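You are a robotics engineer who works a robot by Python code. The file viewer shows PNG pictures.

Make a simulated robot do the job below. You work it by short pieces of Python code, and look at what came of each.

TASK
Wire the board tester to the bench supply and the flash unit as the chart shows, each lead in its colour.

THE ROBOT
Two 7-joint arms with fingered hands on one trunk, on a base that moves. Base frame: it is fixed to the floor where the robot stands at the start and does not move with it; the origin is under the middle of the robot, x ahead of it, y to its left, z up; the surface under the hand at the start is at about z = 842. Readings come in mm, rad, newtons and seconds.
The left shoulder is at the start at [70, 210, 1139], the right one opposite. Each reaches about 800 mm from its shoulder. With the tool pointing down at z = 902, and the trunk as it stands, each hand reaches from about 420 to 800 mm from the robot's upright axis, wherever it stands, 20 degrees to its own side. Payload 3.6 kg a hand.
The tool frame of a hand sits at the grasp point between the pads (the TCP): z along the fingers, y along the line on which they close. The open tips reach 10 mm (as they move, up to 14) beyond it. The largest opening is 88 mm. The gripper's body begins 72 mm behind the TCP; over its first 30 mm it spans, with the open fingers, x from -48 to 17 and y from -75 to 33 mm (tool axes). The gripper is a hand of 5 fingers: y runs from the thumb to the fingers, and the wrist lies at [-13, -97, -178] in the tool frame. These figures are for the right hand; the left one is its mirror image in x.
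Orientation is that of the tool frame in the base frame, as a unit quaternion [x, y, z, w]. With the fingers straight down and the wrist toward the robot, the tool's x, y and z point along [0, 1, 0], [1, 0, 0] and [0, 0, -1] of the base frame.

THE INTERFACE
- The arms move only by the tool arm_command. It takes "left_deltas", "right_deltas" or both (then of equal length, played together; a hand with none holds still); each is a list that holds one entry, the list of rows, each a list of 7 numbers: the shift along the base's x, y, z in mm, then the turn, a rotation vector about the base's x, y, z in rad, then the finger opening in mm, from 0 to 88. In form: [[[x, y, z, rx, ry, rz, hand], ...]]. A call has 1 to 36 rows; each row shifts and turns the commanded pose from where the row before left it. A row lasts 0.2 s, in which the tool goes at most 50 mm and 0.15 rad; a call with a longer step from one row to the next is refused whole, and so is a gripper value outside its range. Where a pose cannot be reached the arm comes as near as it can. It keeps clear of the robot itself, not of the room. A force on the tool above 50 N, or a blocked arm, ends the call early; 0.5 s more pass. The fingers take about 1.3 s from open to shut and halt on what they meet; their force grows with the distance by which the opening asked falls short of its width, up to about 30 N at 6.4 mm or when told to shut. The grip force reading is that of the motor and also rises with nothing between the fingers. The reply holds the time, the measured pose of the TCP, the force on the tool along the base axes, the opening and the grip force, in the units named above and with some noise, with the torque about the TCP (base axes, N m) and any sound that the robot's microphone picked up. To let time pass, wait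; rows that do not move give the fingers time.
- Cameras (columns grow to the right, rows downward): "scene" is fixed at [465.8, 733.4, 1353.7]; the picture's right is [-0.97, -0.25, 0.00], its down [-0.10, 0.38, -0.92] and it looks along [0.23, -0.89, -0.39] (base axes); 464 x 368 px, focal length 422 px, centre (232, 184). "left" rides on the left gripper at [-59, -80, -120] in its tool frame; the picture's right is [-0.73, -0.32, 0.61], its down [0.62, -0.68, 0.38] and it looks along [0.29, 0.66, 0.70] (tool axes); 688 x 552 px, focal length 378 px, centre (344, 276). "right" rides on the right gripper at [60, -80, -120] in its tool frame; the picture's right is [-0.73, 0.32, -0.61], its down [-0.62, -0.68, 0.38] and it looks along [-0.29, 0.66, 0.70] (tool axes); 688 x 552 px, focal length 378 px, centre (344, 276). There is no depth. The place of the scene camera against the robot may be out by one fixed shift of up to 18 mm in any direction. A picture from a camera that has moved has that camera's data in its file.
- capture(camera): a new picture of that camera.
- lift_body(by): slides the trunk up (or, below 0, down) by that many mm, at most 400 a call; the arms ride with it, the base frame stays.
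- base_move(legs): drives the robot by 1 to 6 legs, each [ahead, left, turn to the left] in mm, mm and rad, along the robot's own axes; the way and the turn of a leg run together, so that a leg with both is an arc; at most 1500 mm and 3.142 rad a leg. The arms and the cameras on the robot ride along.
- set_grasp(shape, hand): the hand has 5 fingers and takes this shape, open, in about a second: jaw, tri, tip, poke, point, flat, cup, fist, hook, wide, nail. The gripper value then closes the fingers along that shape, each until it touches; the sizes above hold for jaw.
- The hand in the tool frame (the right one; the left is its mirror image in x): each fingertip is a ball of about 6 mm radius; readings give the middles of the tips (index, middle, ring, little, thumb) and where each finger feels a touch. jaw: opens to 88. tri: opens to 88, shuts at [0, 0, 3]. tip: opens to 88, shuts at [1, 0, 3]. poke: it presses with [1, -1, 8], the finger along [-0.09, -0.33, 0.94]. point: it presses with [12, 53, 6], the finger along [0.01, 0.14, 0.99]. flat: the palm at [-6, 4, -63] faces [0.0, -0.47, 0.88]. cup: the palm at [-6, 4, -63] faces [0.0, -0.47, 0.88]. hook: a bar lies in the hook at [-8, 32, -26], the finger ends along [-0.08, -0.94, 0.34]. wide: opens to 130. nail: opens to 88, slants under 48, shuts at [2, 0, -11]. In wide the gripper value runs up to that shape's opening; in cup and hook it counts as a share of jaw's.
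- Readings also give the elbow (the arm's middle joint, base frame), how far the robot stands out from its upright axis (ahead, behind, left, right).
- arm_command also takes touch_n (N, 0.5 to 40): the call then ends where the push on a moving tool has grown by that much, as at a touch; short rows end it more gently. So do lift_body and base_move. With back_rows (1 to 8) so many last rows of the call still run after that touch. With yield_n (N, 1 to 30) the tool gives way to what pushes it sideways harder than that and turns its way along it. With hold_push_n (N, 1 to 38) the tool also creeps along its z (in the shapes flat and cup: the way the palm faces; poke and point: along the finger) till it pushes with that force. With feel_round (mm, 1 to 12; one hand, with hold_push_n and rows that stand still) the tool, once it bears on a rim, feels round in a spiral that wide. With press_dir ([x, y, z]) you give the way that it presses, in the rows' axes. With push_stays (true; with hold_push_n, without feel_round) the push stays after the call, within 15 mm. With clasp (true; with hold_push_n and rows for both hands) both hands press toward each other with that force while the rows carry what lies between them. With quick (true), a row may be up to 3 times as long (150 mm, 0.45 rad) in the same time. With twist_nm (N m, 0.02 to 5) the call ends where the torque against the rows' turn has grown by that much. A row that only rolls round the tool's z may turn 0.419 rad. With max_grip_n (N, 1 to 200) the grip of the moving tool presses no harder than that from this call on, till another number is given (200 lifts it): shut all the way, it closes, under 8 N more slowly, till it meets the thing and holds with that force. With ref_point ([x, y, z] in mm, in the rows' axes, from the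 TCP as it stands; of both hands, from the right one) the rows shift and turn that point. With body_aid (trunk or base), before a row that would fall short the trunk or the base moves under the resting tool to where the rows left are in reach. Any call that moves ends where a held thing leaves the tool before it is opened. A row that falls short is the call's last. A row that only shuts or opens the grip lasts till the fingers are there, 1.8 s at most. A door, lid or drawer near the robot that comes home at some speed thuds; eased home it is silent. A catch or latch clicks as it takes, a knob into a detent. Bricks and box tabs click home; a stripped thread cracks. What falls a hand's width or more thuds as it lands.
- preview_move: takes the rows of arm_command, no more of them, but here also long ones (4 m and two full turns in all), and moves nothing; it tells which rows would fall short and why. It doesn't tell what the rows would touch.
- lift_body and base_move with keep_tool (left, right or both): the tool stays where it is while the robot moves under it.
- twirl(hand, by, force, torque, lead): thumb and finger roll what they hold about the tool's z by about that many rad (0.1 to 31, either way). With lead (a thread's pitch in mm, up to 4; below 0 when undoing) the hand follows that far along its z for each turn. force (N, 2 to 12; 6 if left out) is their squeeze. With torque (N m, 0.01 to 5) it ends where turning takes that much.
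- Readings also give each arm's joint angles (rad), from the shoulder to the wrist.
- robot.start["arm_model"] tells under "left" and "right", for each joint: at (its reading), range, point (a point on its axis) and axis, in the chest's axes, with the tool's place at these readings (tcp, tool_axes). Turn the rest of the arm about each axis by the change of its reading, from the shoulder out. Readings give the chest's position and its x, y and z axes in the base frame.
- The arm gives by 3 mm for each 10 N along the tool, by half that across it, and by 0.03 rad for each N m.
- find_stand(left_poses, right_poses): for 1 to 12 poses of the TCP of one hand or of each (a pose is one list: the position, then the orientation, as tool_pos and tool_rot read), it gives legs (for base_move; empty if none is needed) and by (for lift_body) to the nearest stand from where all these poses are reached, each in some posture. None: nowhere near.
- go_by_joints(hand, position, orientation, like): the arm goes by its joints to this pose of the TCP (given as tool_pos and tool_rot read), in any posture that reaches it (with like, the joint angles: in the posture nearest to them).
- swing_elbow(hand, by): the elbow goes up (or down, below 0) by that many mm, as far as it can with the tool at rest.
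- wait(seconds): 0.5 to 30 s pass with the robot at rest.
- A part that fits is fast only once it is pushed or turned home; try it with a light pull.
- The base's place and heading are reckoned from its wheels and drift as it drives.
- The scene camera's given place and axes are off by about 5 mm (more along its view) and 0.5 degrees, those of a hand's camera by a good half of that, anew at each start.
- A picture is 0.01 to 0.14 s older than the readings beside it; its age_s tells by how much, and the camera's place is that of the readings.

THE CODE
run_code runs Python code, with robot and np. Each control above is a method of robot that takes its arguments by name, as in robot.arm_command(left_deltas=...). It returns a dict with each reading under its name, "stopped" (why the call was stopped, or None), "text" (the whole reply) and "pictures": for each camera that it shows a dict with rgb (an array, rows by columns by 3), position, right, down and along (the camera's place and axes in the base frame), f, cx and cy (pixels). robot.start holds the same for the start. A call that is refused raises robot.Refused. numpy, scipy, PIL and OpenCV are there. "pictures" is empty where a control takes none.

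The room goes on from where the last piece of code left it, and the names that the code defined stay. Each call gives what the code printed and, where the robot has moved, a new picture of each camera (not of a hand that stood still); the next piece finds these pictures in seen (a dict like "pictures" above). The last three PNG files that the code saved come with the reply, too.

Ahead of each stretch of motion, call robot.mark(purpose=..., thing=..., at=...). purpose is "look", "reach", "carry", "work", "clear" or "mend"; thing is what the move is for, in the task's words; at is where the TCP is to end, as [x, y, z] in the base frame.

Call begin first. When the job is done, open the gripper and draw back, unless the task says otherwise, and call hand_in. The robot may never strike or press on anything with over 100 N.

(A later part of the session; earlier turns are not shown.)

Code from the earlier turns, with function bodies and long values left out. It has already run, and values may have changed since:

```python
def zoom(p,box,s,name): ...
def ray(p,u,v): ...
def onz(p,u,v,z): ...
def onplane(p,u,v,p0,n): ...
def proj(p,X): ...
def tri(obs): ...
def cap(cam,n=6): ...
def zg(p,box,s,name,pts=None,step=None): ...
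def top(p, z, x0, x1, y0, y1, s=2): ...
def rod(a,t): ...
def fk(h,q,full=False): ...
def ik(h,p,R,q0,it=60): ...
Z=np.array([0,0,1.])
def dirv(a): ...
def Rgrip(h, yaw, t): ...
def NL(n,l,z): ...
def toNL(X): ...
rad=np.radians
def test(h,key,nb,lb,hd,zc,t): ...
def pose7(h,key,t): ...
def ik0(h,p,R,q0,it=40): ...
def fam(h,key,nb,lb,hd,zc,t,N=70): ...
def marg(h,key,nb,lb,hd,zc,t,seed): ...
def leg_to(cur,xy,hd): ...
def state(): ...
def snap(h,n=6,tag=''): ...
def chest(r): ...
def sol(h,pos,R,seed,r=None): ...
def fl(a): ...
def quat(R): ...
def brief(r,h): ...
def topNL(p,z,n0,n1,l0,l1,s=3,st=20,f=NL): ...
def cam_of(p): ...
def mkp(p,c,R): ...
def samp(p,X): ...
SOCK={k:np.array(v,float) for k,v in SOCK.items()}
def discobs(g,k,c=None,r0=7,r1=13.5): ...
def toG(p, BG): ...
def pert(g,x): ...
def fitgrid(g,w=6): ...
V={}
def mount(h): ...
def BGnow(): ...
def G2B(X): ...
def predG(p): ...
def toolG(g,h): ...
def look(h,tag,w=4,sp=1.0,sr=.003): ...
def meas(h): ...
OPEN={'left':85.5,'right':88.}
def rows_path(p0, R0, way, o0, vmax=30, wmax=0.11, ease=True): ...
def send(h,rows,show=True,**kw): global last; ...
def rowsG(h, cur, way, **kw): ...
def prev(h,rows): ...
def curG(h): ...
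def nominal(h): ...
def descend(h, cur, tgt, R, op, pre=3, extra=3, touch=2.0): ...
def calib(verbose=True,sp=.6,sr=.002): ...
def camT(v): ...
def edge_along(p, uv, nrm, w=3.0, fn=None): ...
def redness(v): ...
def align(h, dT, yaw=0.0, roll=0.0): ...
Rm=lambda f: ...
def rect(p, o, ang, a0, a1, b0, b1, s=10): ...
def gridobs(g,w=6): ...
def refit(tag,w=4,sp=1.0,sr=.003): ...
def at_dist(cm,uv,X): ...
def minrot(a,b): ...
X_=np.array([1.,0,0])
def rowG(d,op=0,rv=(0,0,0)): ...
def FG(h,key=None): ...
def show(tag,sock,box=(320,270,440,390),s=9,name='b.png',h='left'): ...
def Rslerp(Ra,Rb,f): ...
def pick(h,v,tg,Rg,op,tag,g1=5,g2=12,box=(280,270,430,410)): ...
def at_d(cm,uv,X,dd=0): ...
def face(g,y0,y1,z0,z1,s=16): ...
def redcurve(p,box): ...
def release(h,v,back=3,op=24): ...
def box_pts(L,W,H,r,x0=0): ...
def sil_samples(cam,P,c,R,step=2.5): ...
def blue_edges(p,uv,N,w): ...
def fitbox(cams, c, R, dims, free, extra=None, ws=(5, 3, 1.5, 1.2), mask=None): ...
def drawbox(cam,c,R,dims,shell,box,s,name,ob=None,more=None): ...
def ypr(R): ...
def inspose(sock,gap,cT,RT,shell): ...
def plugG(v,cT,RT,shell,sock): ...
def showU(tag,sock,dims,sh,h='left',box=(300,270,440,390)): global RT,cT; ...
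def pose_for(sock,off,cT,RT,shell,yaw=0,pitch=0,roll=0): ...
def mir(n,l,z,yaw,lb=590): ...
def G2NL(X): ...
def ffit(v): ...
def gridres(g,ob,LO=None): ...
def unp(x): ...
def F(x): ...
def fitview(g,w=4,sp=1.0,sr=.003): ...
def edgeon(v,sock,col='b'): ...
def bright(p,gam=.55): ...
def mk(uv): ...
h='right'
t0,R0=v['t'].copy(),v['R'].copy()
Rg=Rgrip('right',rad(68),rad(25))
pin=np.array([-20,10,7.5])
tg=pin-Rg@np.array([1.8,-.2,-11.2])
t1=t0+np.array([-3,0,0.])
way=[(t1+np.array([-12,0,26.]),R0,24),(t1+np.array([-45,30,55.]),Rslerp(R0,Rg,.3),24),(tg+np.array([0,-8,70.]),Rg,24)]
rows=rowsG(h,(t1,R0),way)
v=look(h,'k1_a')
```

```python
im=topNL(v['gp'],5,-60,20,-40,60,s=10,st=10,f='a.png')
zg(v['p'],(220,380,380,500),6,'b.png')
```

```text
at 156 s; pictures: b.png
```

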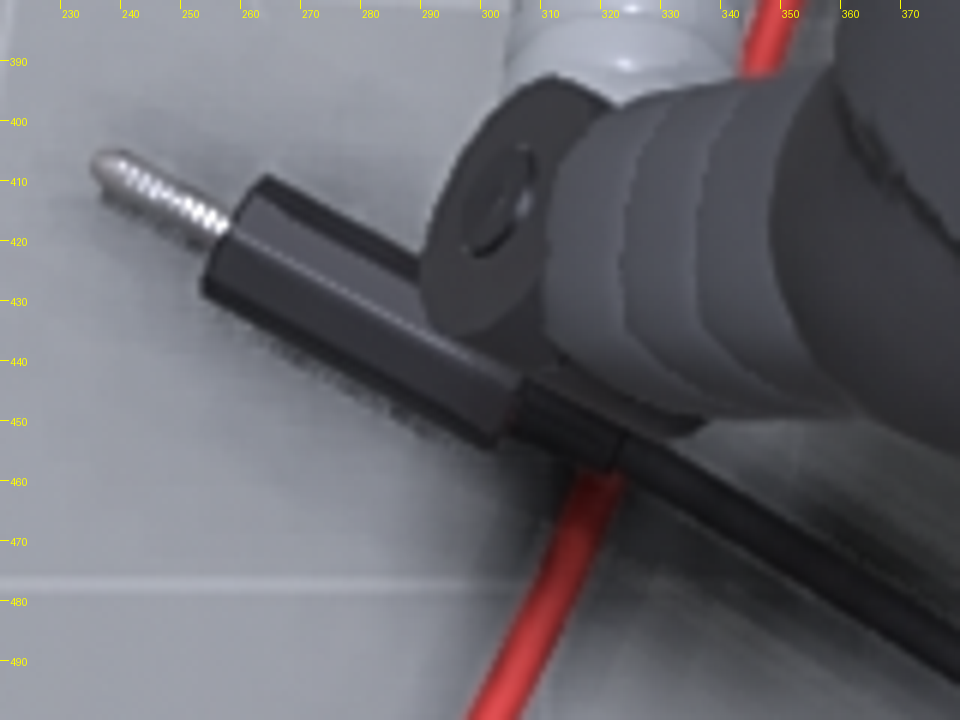

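```python
gp=v['gp'];print('cam',gp['position'])
for nm,(u,w),zs in [('tip',(235.5,406.5),(2.2,3,4.9)),('front',(259,419),(4.9,5.5)),('rear',(306,445),(5,7,9)),('neck end',(323,454.5),(5,8,10)),('cord',(378,490),(2,8,12)),('red',(318,462),(2,4)),('red2',(302,500),(2,)),('red3',(347,390),(2,4,8))]:
    print(nm,[onz(gp,u,w,z) for z in zs])
topNL(v['gp'],6,-60,20,-40,60,s=10,st=10,f=None).save('a.png')
topNL(v['gp'],2,-90,110,-130,170,s=3,st=20,f=None).save('c.png')
```

```text
cam [-87.54  36.49 204.63]
tip [array([-16.69,  40.16,   2.2 ]), array([-16.97,  40.15,   3.  ]), array([-17.63,  40.11,   4.9 ])]
front [array([-23.48,  27.79,   4.9 ]), array([-23.67,  27.82,   5.5 ])]
rear [array([-35.5 ,   3.51,   5.  ]), array([-36.02,   3.84,   7.  ]), array([-36.55,   4.17,   9.  ])]
neck end [array([-39.82,  -5.14,   5.  ]), array([-40.54,  -4.52,   8.  ]), array([-41.01,  -4.1 ,  10.  ])]
cord [array([-55.14, -33.47,   2.  ]), array([-56.1, -31.4,   8. ]), array([-56.74, -30.02,  12.  ])]
red [array([-42.62,  -3.18,   2.  ]), array([-43.07,  -2.79,   4.  ])]
red2 [array([-59.06,   4.48,   2.  ])]
red3 [array([ -4.62, -20.13,   2.  ]), array([ -5.44, -19.57,   4.  ]), array([ -7.07, -18.46,   8.  ])]
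at 156 s; pictures: a.png, c.png
```

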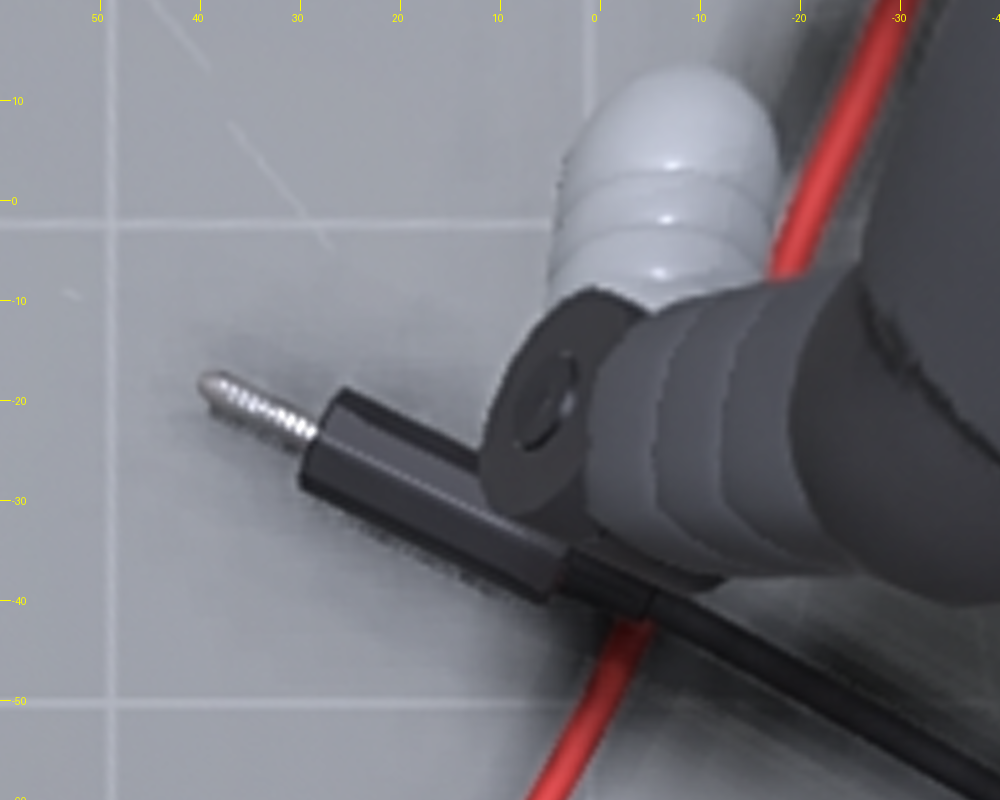

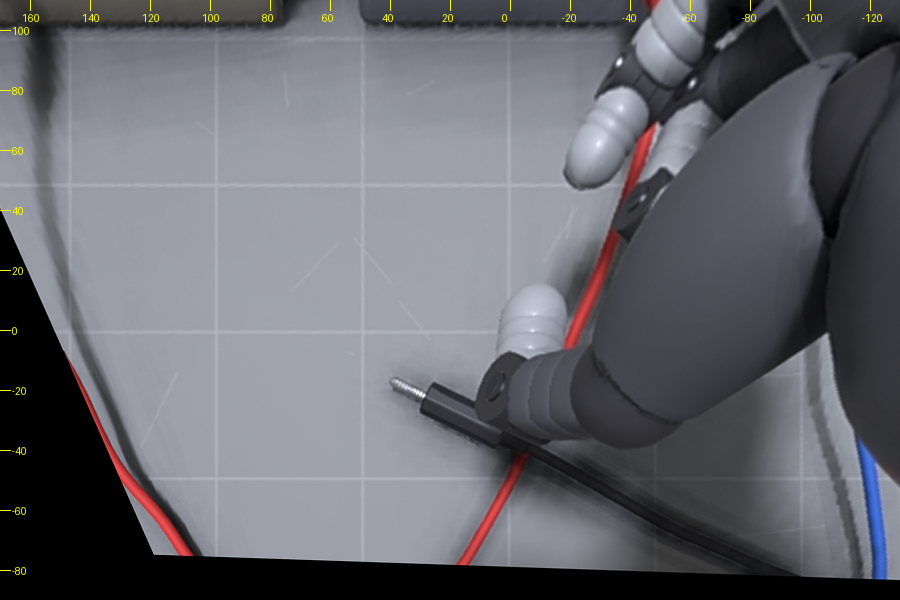

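```python
yaw=rad(62.2);Rg=Rgrip('right',yaw,rad(23))
fr=np.array([-23.4,27.8,4.9]);pin=fr-16*dirv(yaw);pin[2]=7.5
tg=pin-Rg@np.array([1.8,-.2,-11.2])
robot.mark(purpose='reach',thing='black lead, plug for GND',at=fl(G2B(tg)))
send(h,rowsG(h,(v['t'],v['R']),[(tg+Z*22,Rg,24)],vmax=20))
v=look(h,'k1_b');print(v['t']-tg)
gp=v['gp']
topNL(v['gp'],5.5,-60,10,-20,60,s=12,st=10,f=None).save('a.png')
zg(v['p'],(220,290,380,430),6,'b.png')
```

```text
stopped None | pos [735.5, -34.5, 861.2] NL [716.22 170.82 861.2 ] F [0.2, -0.6, -0.2] T [0.0, -0.01, 0.01] open 22.9 grip 0.1 
  q [-0.243, 0.48, 0.122, 1.574, 0.654, -0.658, 0.394] elbow [358.6, 101.4, 1097.4] tips [1.2, 17.6, -9.6] [1.1, -18.6, -11.1]
  >> right joints allow a turn about the tool's z of: [1.222, -0.349]
k1_b grid 57 discs ['COM', 'GND', 'BAT', 'DATA', 'PC'] corr [-1.11  0.13 -0.11  1.54  0.01  1.02] md 0.03 sd [0.04 0.04 0.04] 
  tool in G [-29.98  16.02  18.74]
[-0.56  0.06 22.25]
at 158 s; pictures: scene, right, a.png, b.png
```

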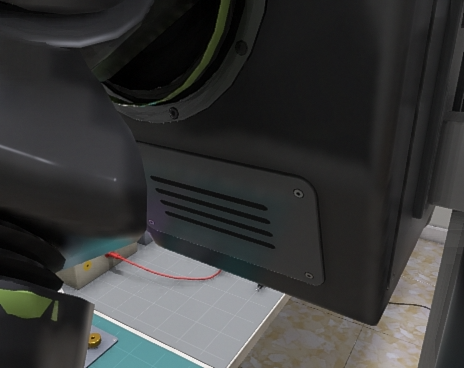

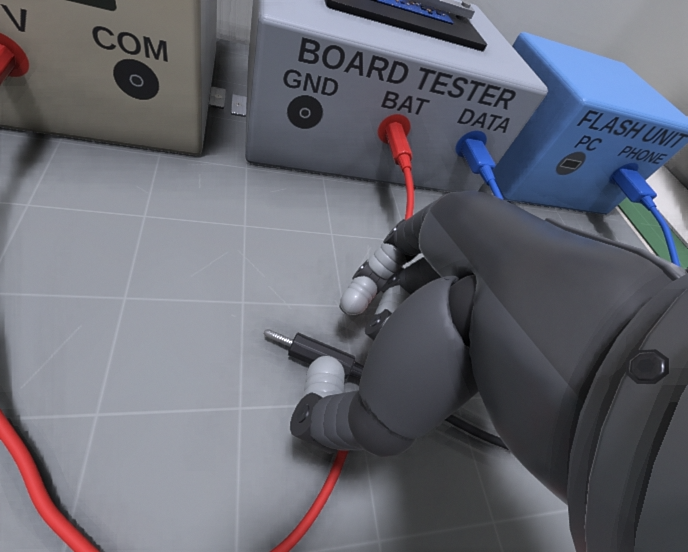

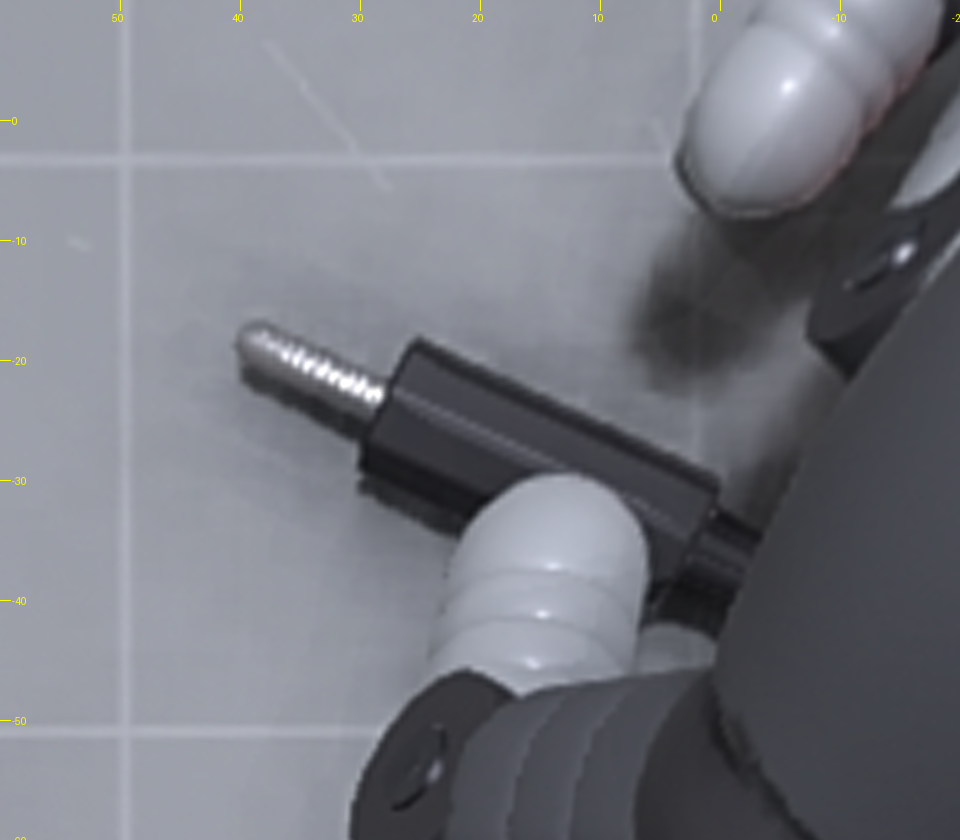

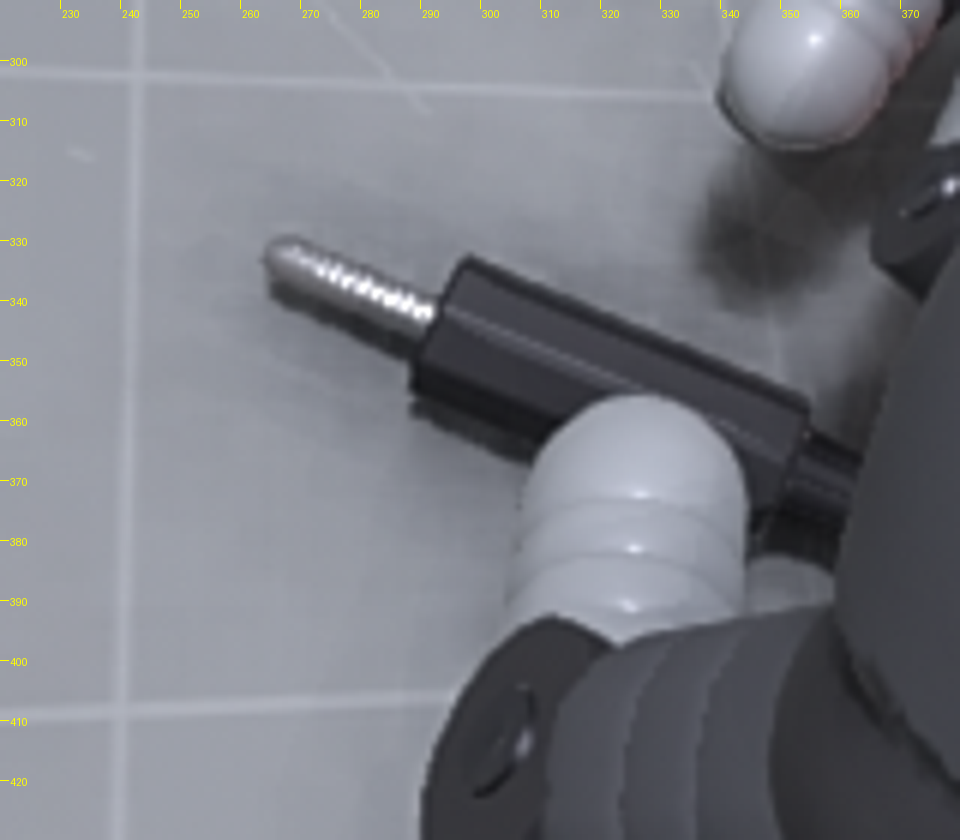

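```python
ga,gb=V['k1_a']['gp'],V['k1_b']['gp']
try:
    print('tip',tri([ga,gb],[(235.3,406.5),(263.7,332.3)]));print('front',tri([ga,gb],[(258.8,419),(293,343.5)]))
except Exception as e: print(e)
fr=np.array([-23.4,27.7,4.9]);yaw=rad(63);Rg=Rgrip('right',yaw,rad(23));pin=fr-16*dirv(yaw);pin[2]=7.5
tg=pin-Rg@np.array([1.8,-.2,-11.2])
va=pick(h,v,tg,Rg,24,'k1_c',box=(240,260,390,400))
```

```text
tri() takes 1 positional argument but 2 were given
stopped stopped in row 12 (right hand): the force on the tool changed by as much as was asked; the commanded pose now lies on the row's line, as far along as the tool got | pos [737.6, -34.7, 838.0] NL [718.29 171.21 838.  ] F [-0.5, 0.3, 0.9] T [-0.02, 0.02, 0.03] open 24.9 grip 0.1 
  q [-0.215, 0.48, 0.079, 1.475, 0.707, -0.578, 0.333] elbow [368.0, 102.9, 1099.7] tips [1.7, 17.7, -10.6] [2.5, -19.0, -12.0]
  >> right_touch: [[-1.9, 15.0, -4.3], -, -, -, [-1.3, -18.3, -5.0]]
  >> right joints allow a turn about the tool's z of: [2.618, -0.175]
  >> stopped in row 12 (right hand): the force on the tool changed by as much as was asked; the commanded pose now lies on the row's line, as far along as the tool got
stopped None | pos [737.6, -34.8, 837.9] NL [718.32 171.11 837.9 ] F [1.0, 0.4, 2.8] T [0.01, 0.06, 0.0] open 25.1 grip 0.1 
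  q [-0.215, 0.48, 0.079, 1.473, 0.709, -0.576, 0.332] elbow [368.0, 102.9, 1099.7] tips [1.7, 17.7, -10.6] [2.5, -19.0, -12.0]
  >> left_mean force: [-0.09, 0.05, 0.68]
  >> right_mean force: [0.19, -0.06, 1.71]
  >> right_touch: [[-1.6, 14.8, -5.1], -, -, -, [-2.1, -18.2, -5.0]]
  >> right joints allow a turn about the tool's z of: [2.618, -0.175]
stopped None | pos [737.4, -35.0, 837.9] NL [718.18 170.86 837.9 ] F [-0.3, -0.8, 2.8] T [0.01, 0.02, -0.02] open 7.4 grip 4.7 
  q [-0.213, 0.482, 0.079, 1.473, 0.709, -0.578, 0.332] elbow [368.0, 102.9, 1099.7] tips [2.9, 7.3, -10.8] [1.5, -13.6, -10.7]
  >> left_mean force: [0.0, 0.05, -0.16]
  >> right_mean force: [-0.2, 0.88, 2.61]
  >> right_touch: [[1.4, 5.9, -8.0], -, -, -, [1.2, -8.9, -8.8]]
  >> right joints allow a turn about the tool's z of: [2.618, -0.175]
stopped None | pos [738.0, -34.8, 837.6] NL [718.71 171.22 837.6 ] F [-0.6, 0.1, 2.7] T [-0.01, 0.04, -0.02] open 4.2 grip 11.7 
  q [-0.211, 0.48, 0.077, 1.47, 0.709, -0.574, 0.33] elbow [368.0, 102.9, 1099.7] tips [2.6, 6.2, -10.3] [2.7, -11.5, -12.6]
  >> left_mean force: [0.03, 0.09, 0.24]
  >> right_mean force: [-0.38, 0.11, 2.43]
  >> right_touch: [[1.8, 4.4, -8.6], -, -, -, [2.2, -8.1, -10.4]]
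  >> right joints allow a turn about the tool's z of: [2.618, -0.175]
k1_c grid 59 discs ['COM', 'GND', 'BAT', 'DATA', 'PC'] corr [-1.56  0.16  0.12 -0.22  0.36 -0.63] md 0.04 sd [0.03 0.02 0.05] 
  tool in G [-29.43  16.81  -5.08]
at 163 s; pictures: scene, right, a.png
```

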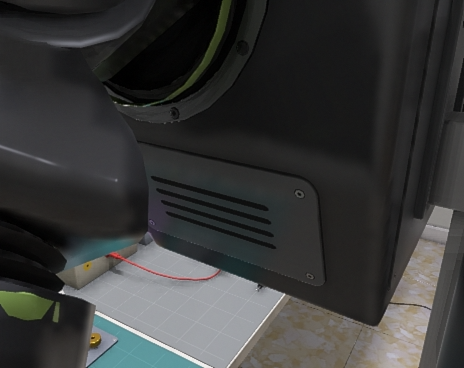

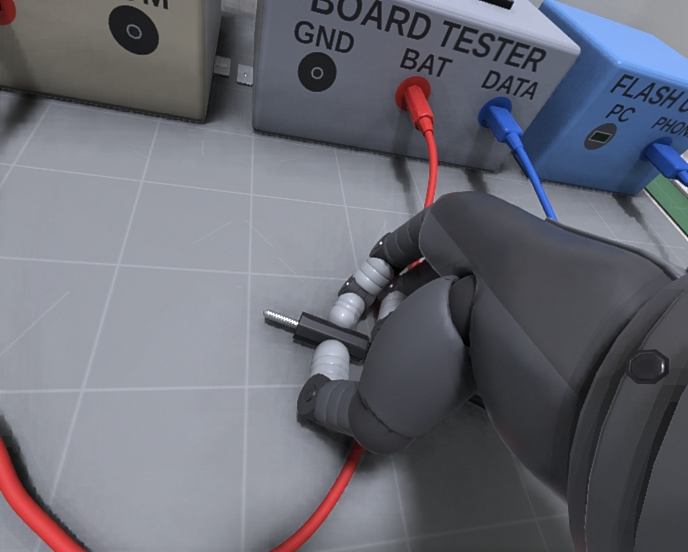

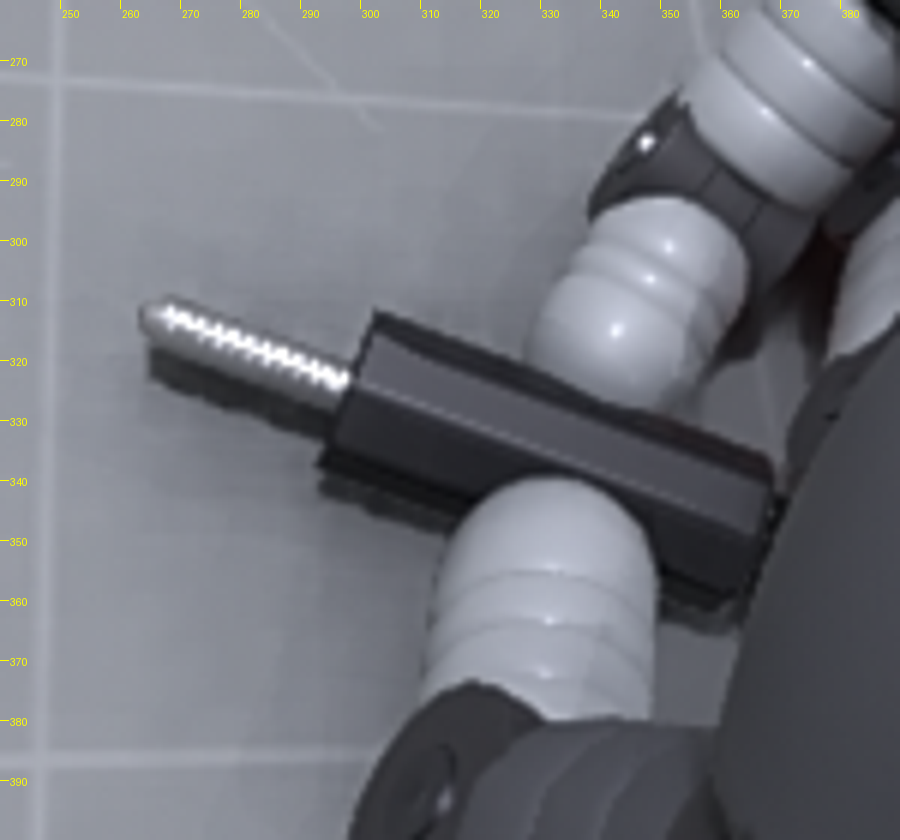

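```python
print('tip',tri([(ga,235.3,406.5),(gb,263.7,332.3)]));print('front',tri([(ga,258.8,419),(gb,293,343.5)]))
gc=va['gp'];print(gc['position'])
zg(va['p'],(255,295,315,350),16,'a.png')
for z in (3.5,4.2,4.9,5.6):
    T_=onz(gc,263.2,311.7,z);F_=onz(gc,297.8,324.6,4.9);R_=onz(gc,365.5,349,6.0);print(z,T_,F_,np.linalg.norm(T_-F_),np.degrees(np.arctan2(*(T_-F_)[[1,0]])),R_,np.linalg.norm(R_-F_),np.degrees(np.arctan2(*(F_-R_)[[1,0]])))
```

```text
tip (array([-17.17,  40.21,   3.5 ]), [0.0, 0.0])
front (array([-23.89,  27.93,   6.12]), [0.0, 0.0])
[-99.63  57.8  131.3 ]
3.5 [-20.71  43.94   3.5 ] [-26.83  30.96   4.9 ] 14.416801541580385 64.73365490367003 [-37.47   5.28   6.  ] 27.820971346621363 67.5025627621115
4.2 [-21.14  44.01   4.2 ] [-26.83  30.96   4.9 ] 14.256293542506576 66.43749624884833 [-37.47   5.28   6.  ] 27.820971346621363 67.5025627621115
4.9 [-21.57  44.09   4.9 ] [-26.83  30.96   4.9 ] 14.142311864895937 68.16620606976427 [-37.47   5.28   6.  ] 27.820971346621363 67.5025627621115
5.6 [-22.    44.17   5.6 ] [-26.83  30.96   4.9 ] 14.075986808423051 69.91712126634503 [-37.47   5.28   6.  ] 27.820971346621363 67.5025627621115
at 163 s; pictures: a.png
```

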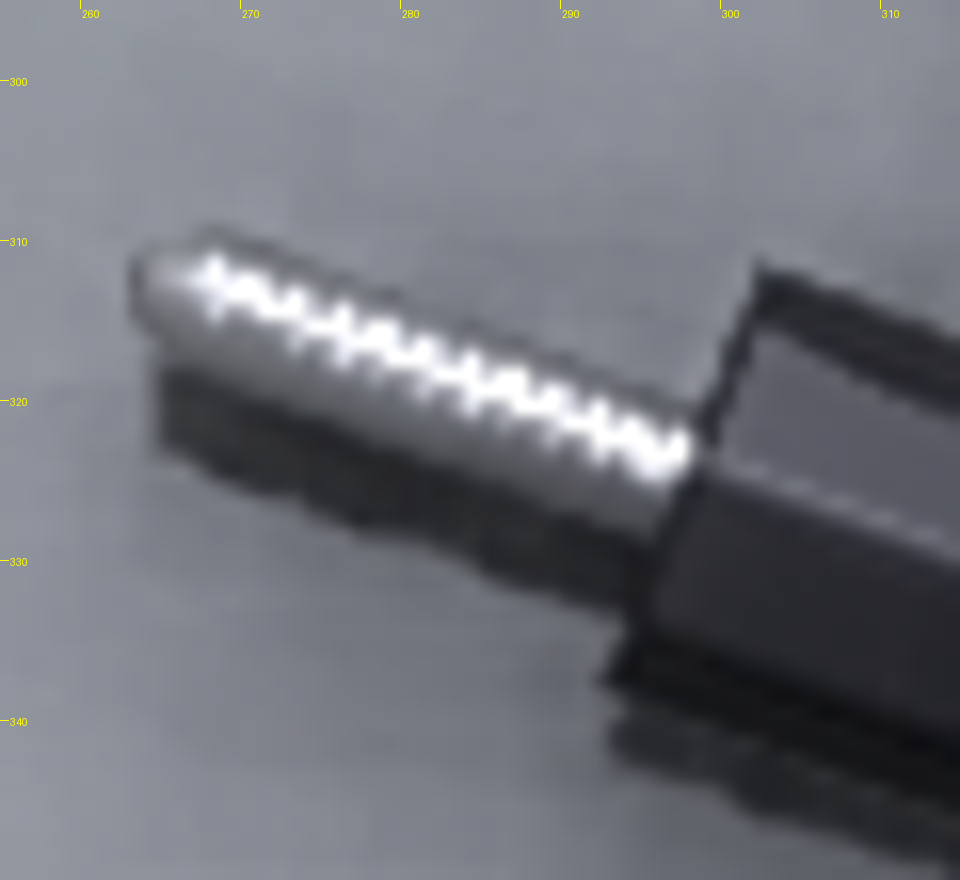

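```python
T_=onz(gc,263.0,312.0,4.7);F_=onz(gc,297.7,324.5,4.9)
tipT=va['R'].T@(T_-va['t']);frT=va['R'].T@(F_-va['t']);print(tipT,frT,np.linalg.norm(tipT-frT))
Ri=align(h,tipT-frT);print(Ri)
tp=SOCK['GND']-np.array([16,0,0])-Ri@tipT
way=[(va['t']+Z*14,va['R'],0),(va['t']+np.array([20,0,40.]),Rslerp(va['R'],Ri,.3),0),(tp+np.array([-20,0,3.]),Rslerp(va['R'],Ri,.93),0),(tp,Ri,0)]
rows=rowsG(h,(va['t'],va['R']),way,vmax=13,wmax=.09);print(len(rows));prev(h,rows)
robot.mark(purpose='carry',thing='black lead, plug to GND',at=fl(G2B(tp)))
send(h,rows,max_grip_n=16)
v=show('k1_d','GND',box=(245,280,385,380),s=7,h='right')
```

```text
[29.5  -5.45  2.06] [16.66 -4.1  -3.69] 14.138647978727214
[[ 0.91 -0.1   0.41]
 [-0.09 -1.   -0.04]
 [ 0.41  0.   -0.91]]
16
preview: every row is in reach
right fingertips at the last pose, as now bent (base frame): [[817.0, -63.0, 883.0], [798.0, -46.0, 913.0], [786.0, -38.0, 912.0], [776.0, -34.0, 913.0], [823.0, -46.0, 885.0]]
stopped None | pos [820.9, -57.4, 874.4] NL [804.62 172.5  874.4 ] F [0.3, 0.4, -1.0] T [0.03, 0.0, -0.01] open 3.2 grip 7.0 
  q [0.185, 0.094, 0.045, 1.337, -0.618, -1.206, 1.861] elbow [510.0, 175.6, 1075.6] tips [2.6, 6.2, -10.3] [2.7, -11.5, -12.6]
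  >> right_touch: [[1.0, 2.4, -9.0], -, -, -, [2.3, -7.7, -10.2]]
  >> right joints allow a turn about the tool's z of: [2.618, -6.283]
k1_d grid 67 discs ['GND'] corr [-1.74 -0.34 -1.47  0.91  0.16 -1.21] md 0.01 sd [0.03 0.02 0.05] 
  tool in G [56.67 17.61 30.74]
  tip-socket (as gripped) [-16.57   0.08  -1.24] F in G [ 0.17  0.47 -1.  ]
at 167 s; pictures: scene, right, b.png
```

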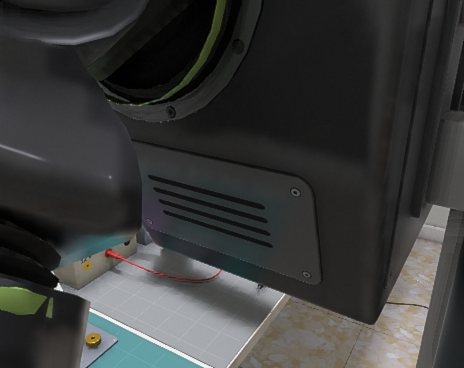

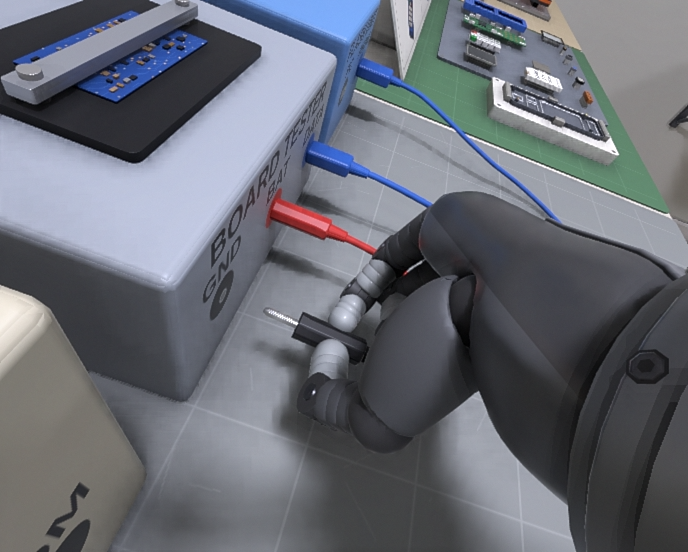

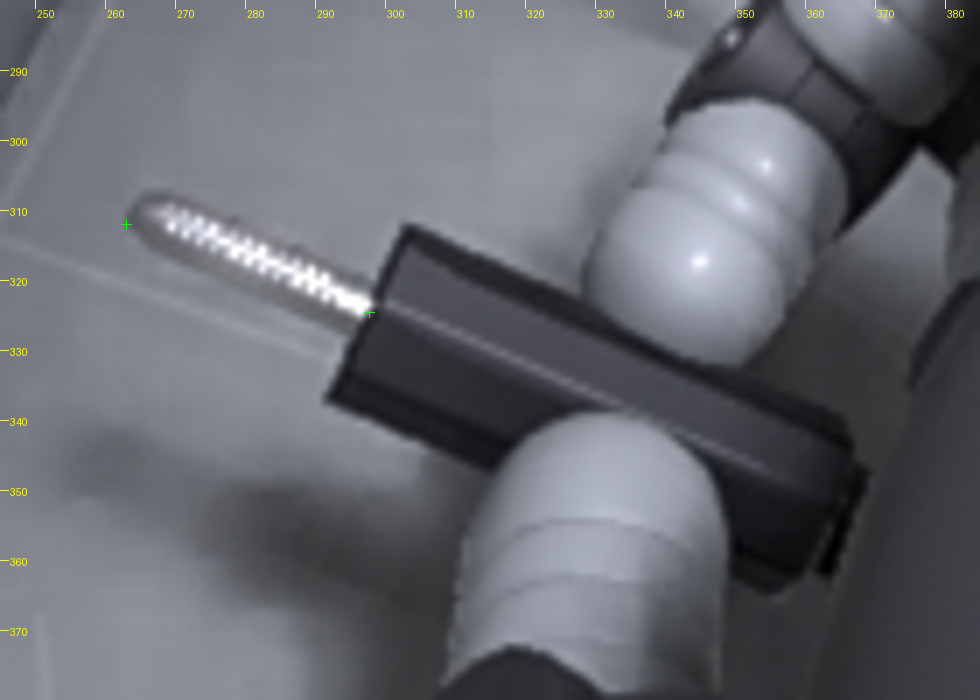

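```python
def br(p,g=.55):
    q=dict(p);q['rgb']=(255*(p['rgb']/255.)**g).astype(np.uint8);return q
def st(p,lo=15,hi=140):
    q=dict(p);q['rgb']=np.clip((p['rgb'].astype(float)-lo)/(hi-lo)*255,0,255).astype(np.uint8);return q
zg(st(va['p']),(280,300,380,372),12,'a.png');zg(st(v['p']),(280,300,380,372),12,'b.png')
```

```text
at 167 s; pictures: a.png, b.png
```

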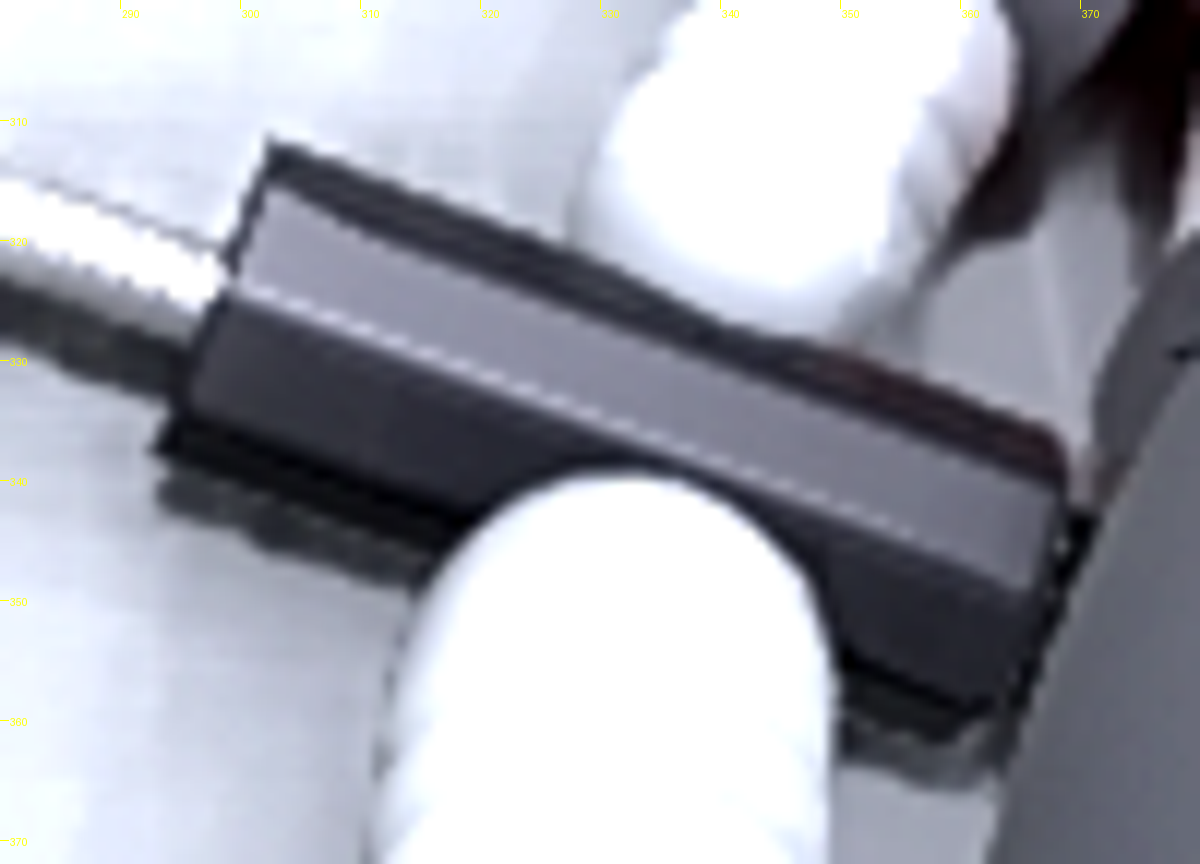

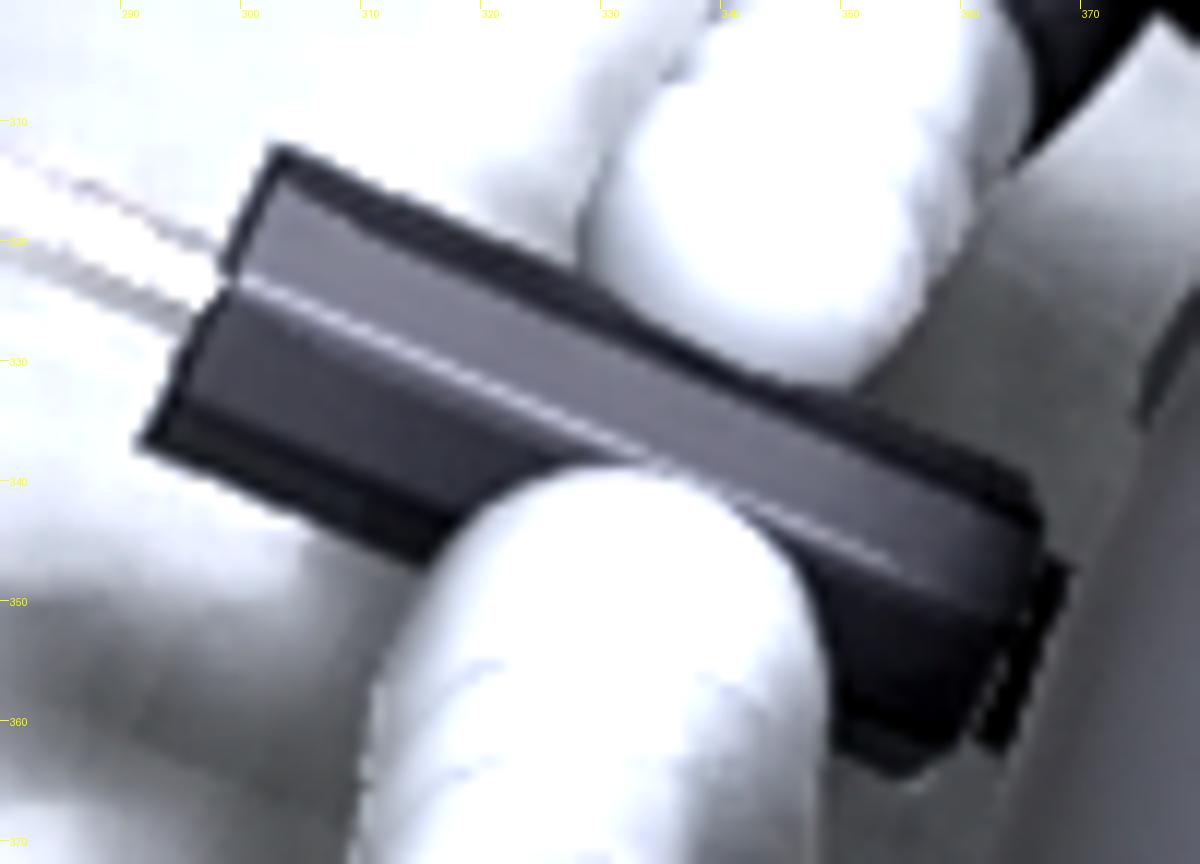

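```python
cm=camT(v)
tipT=at_d(cm,(263.3,309.9),tipT,-1.9);frT=at_d(cm,(297.1,324.4),frT,-1.1);print(tipT,frT,np.linalg.norm(tipT-frT))
d=v['R']@(tipT-frT);d/=np.linalg.norm(d);print('yaw,pitch',np.degrees(np.arctan2(d[1],d[0])),np.degrees(np.arcsin(d[2])))
Ri=minrot(d,X_)@v['R'];print(Ri)
tp=SOCK['GND']-np.array([3,0,0])-Ri@tipT
robot.mark(purpose='carry',thing='black lead, plug to GND',at=fl(G2B(tp)))
send(h,rowsG(h,(v['t'],v['R']),[(tp,Ri,0)],vmax=6,wmax=.04))
v=show('k1_e','GND',box=(235,275,375,375),s=7,h='right')
```

```text
[30.29 -5.77  0.17] [17.19 -4.72 -4.47] 13.937941982067128
yaw,pitch -0.9711251419785818 4.241260866420729
[[ 0.94 -0.08  0.33]
 [-0.07 -1.   -0.04]
 [ 0.33  0.01 -0.94]]
stopped None | pos [832.6, -62.5, 875.0] NL [817.28 170.84 875.  ] F [0.0, -0.1, -0.4] T [-0.03, 0.0, 0.0] open 3.2 grip 7.7 
  q [0.264, 0.096, 0.04, 1.255, -0.604, -1.248, 1.799] elbow [534.2, 165.9, 1081.1] tips [2.6, 6.2, -10.3] [2.7, -11.5, -12.6]
  >> right_touch: [[1.6, 2.4, -9.1], -, -, -, [1.3, -7.5, -9.6]]
  >> right joints allow a turn about the tool's z of: [1.92, -6.283]
k1_e grid 49 discs [] corr [-1.04 -1.45 -0.92  0.28  1.   -0.95] md 0.02 sd [0.05 0.03 0.06] 
  tool in G [69.41 16.79 32.38]
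  tip-socket (as gripped) [-3.11 -0.05  0.4 ] F in G [ 0.03 -0.1  -0.4 ]
at 168 s; pictures: scene, right, b.png
```

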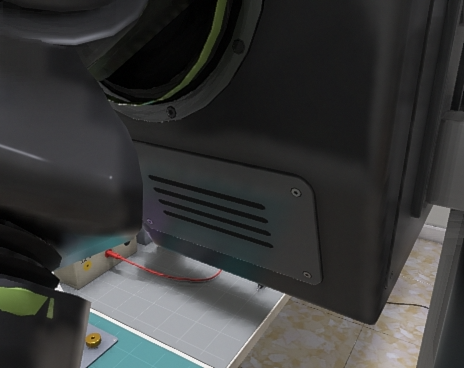

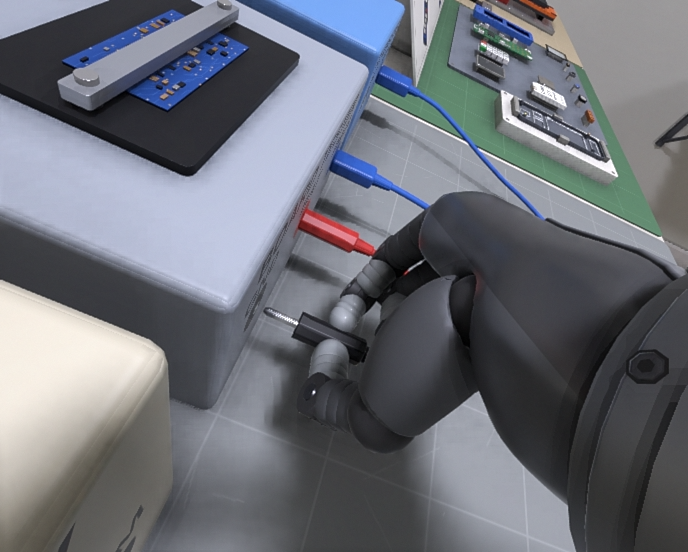

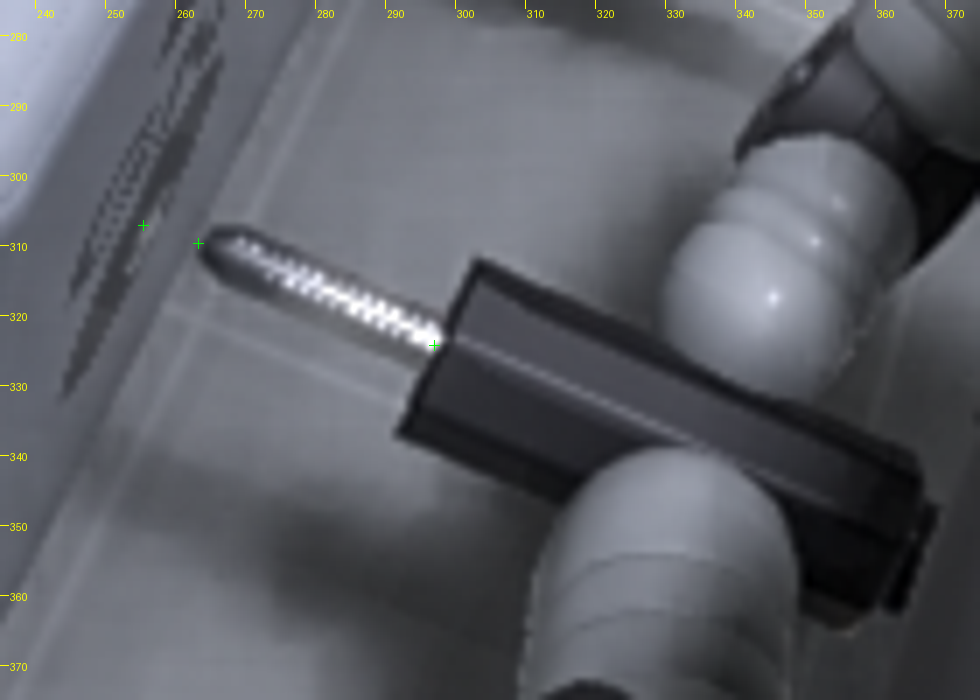

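```python
robot.mark(purpose='work',thing='black plug into GND',at=fl(G2B(v['t']+np.array([17.3,0,-.4]))))
send(h,[rowG([1.2,0,-.2])]*2+[rowG([1.2,0,0])]*6,touch_n=3)
v=show('k1_f','GND',box=(235,275,375,375),s=7,h='right')
```

```text
stopped stopped in row 8 (right hand): the force on the tool changed by as much as was asked; the commanded pose now lies on the row's line, as far along as the tool got | pos [840.7, -64.3, 875.0] NL [825.56 171.36 875.  ] F [0.0, 0.9, -1.2] T [-0.03, 0.02, 0.01] open 3.2 grip 13.5 
  q [0.291, 0.094, 0.037, 1.211, -0.611, -1.236, 1.808] elbow [540.6, 164.0, 1082.2] tips [2.6, 6.2, -10.3] [1.8, -11.7, -11.7]
  >> right_touch: [[2.1, 2.2, -7.5], -, -, -, [3.4, -8.5, -9.5]]
  >> right joints allow a turn about the tool's z of: [1.571, -3.665]
  >> stopped in row 8 (right hand): the force on the tool changed by as much as was asked; the commanded pose now lies on the row's line, as far along as the tool got
k1_f grid 49 discs [] corr [-0.15  0.22 -0.31  0.8   1.68 -1.3 ] md 0.02 sd [0.05 0.03 0.07] 
  tool in G [77.76 17.71 31.59]
  tip-socket (as gripped) [ 5.24  0.9  -0.37] F in G [-0.26  0.86 -1.2 ]
at 171 s; pictures: scene, right, b.png
```

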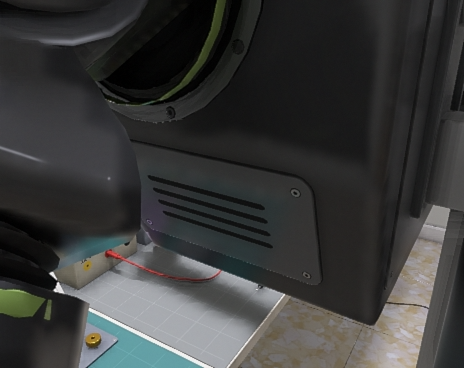

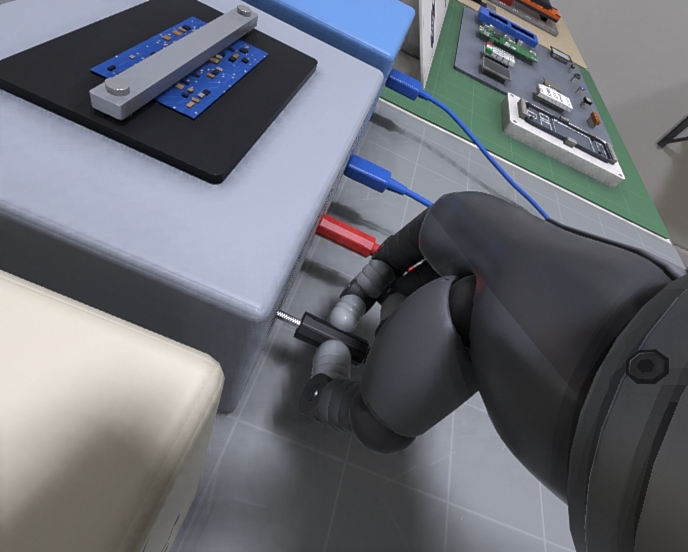

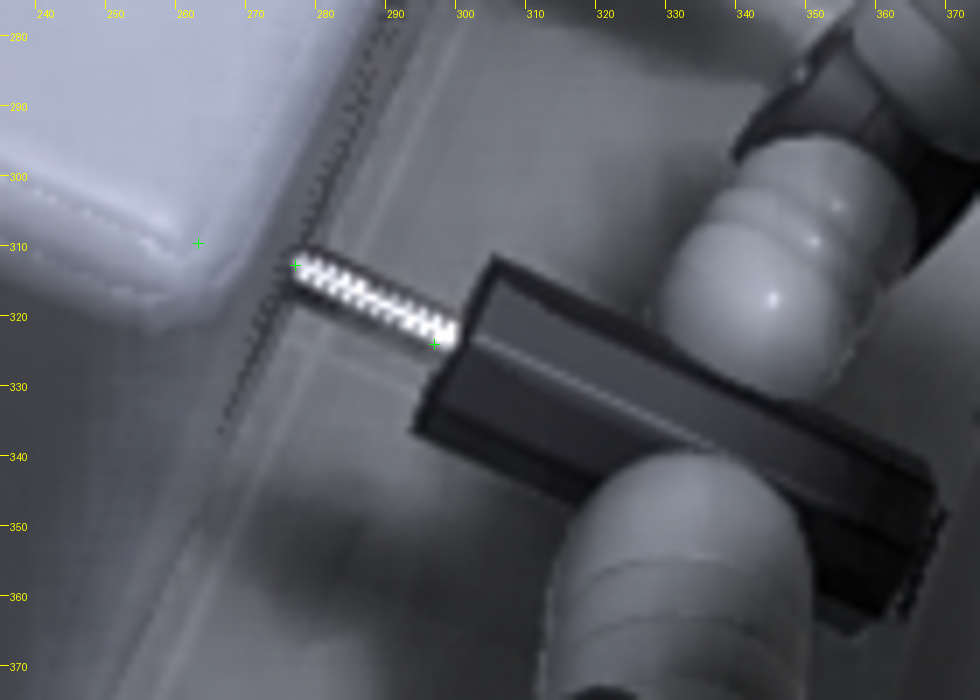

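```python
send(h,[rowG([1.4,-.25,0])]*2+[rowG([1.4,0,0])]*9,touch_n=17,max_grip_n=26)
v=show('k1_g','GND',box=(255,275,395,375),s=7,h='right')
```

```text
stopped None | pos [848.3, -66.5, 874.3] NL [833.47 171.35 874.3 ] F [-14.0, 5.1, 0.4] T [-0.07, -0.13, 0.03] open 1.8 grip 25.8 
  q [0.34, 0.094, 0.035, 1.138, -0.62, -1.216, 1.824] elbow [552.9, 160.2, 1089.6] tips [2.6, 6.2, -10.3] [-1.0, -10.6, -12.1]
  >> right_touch: [[2.1, 3.2, -8.0], -, -, -, [-0.9, -6.3, -8.4]]
  >> right joints allow a turn about the tool's z of: [1.222, -3.316]
k1_g grid 46 discs [] corr [-2.22 -0.92  0.13  0.65  1.95 -0.14] md 0.01 sd [0.06 0.03 0.07] 
  tool in G [85.89 16.46 31.51]
  tip-socket (as gripped) [13.39 -0.44 -0.47] F in G [-14.87   0.92   0.4 ]
at 174 s; pictures: scene, right, b.png
```

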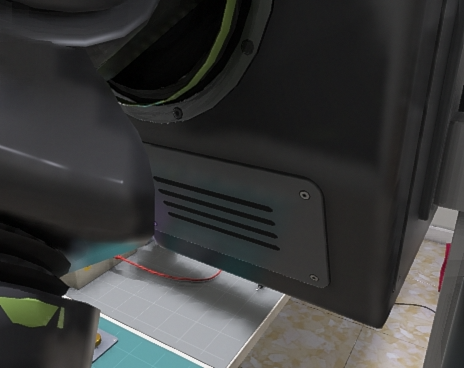

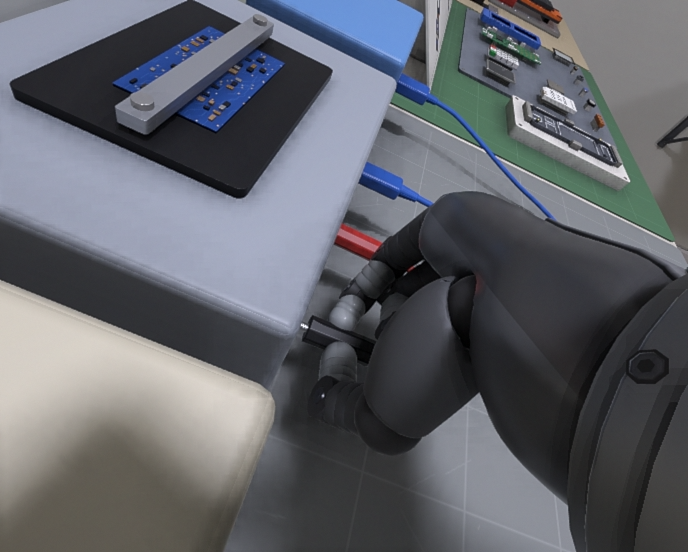

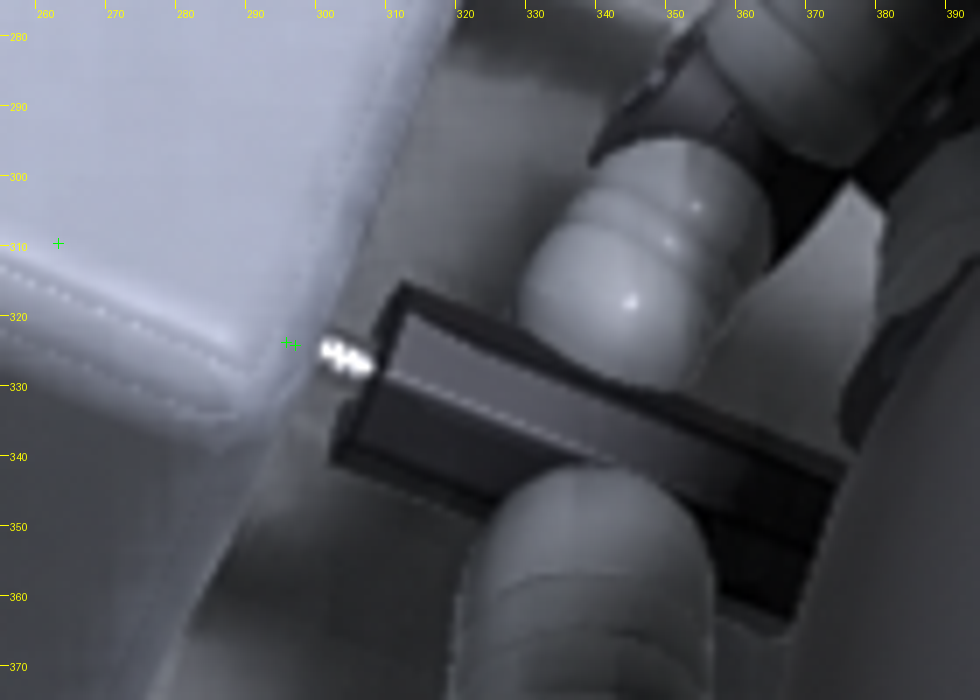

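```python
send(h,[rowG([1.3,0,0])]*5,touch_n=8,max_grip_n=28)
v=show('k1_h','GND',box=(255,275,395,375),s=7,h='right')
```

```text
stopped None | pos [854.6, -70.2, 875.2] NL [840.55 169.55 875.2 ] F [-15.5, 7.0, 1.9] T [-0.03, -0.15, -0.01] open 2.2 grip 28.0 
  q [0.363, 0.093, 0.033, 1.105, -0.623, -1.21, 1.831] elbow [560.8, 155.9, 1094.8] tips [2.6, 6.2, -10.3] [-1.8, -10.6, -12.2]
  >> right_touch: [[1.6, 3.1, -8.4], -, -, -, [0.0, -7.0, -10.4]]
  >> right joints allow a turn about the tool's z of: [1.047, -3.142]
  >> heard: snap
k1_h grid 41 discs [] corr [-2.35 -0.68 -0.22 -0.4  -0.22 -1.  ] md 0.02 sd [0.08 0.04 0.11] 
  tool in G [91.11 16.57 31.79]
  tip-socket (as gripped) [18.6  -0.34 -0.18] F in G [-16.85   2.31   1.9 ]
at 175 s; pictures: scene, right, b.png
```

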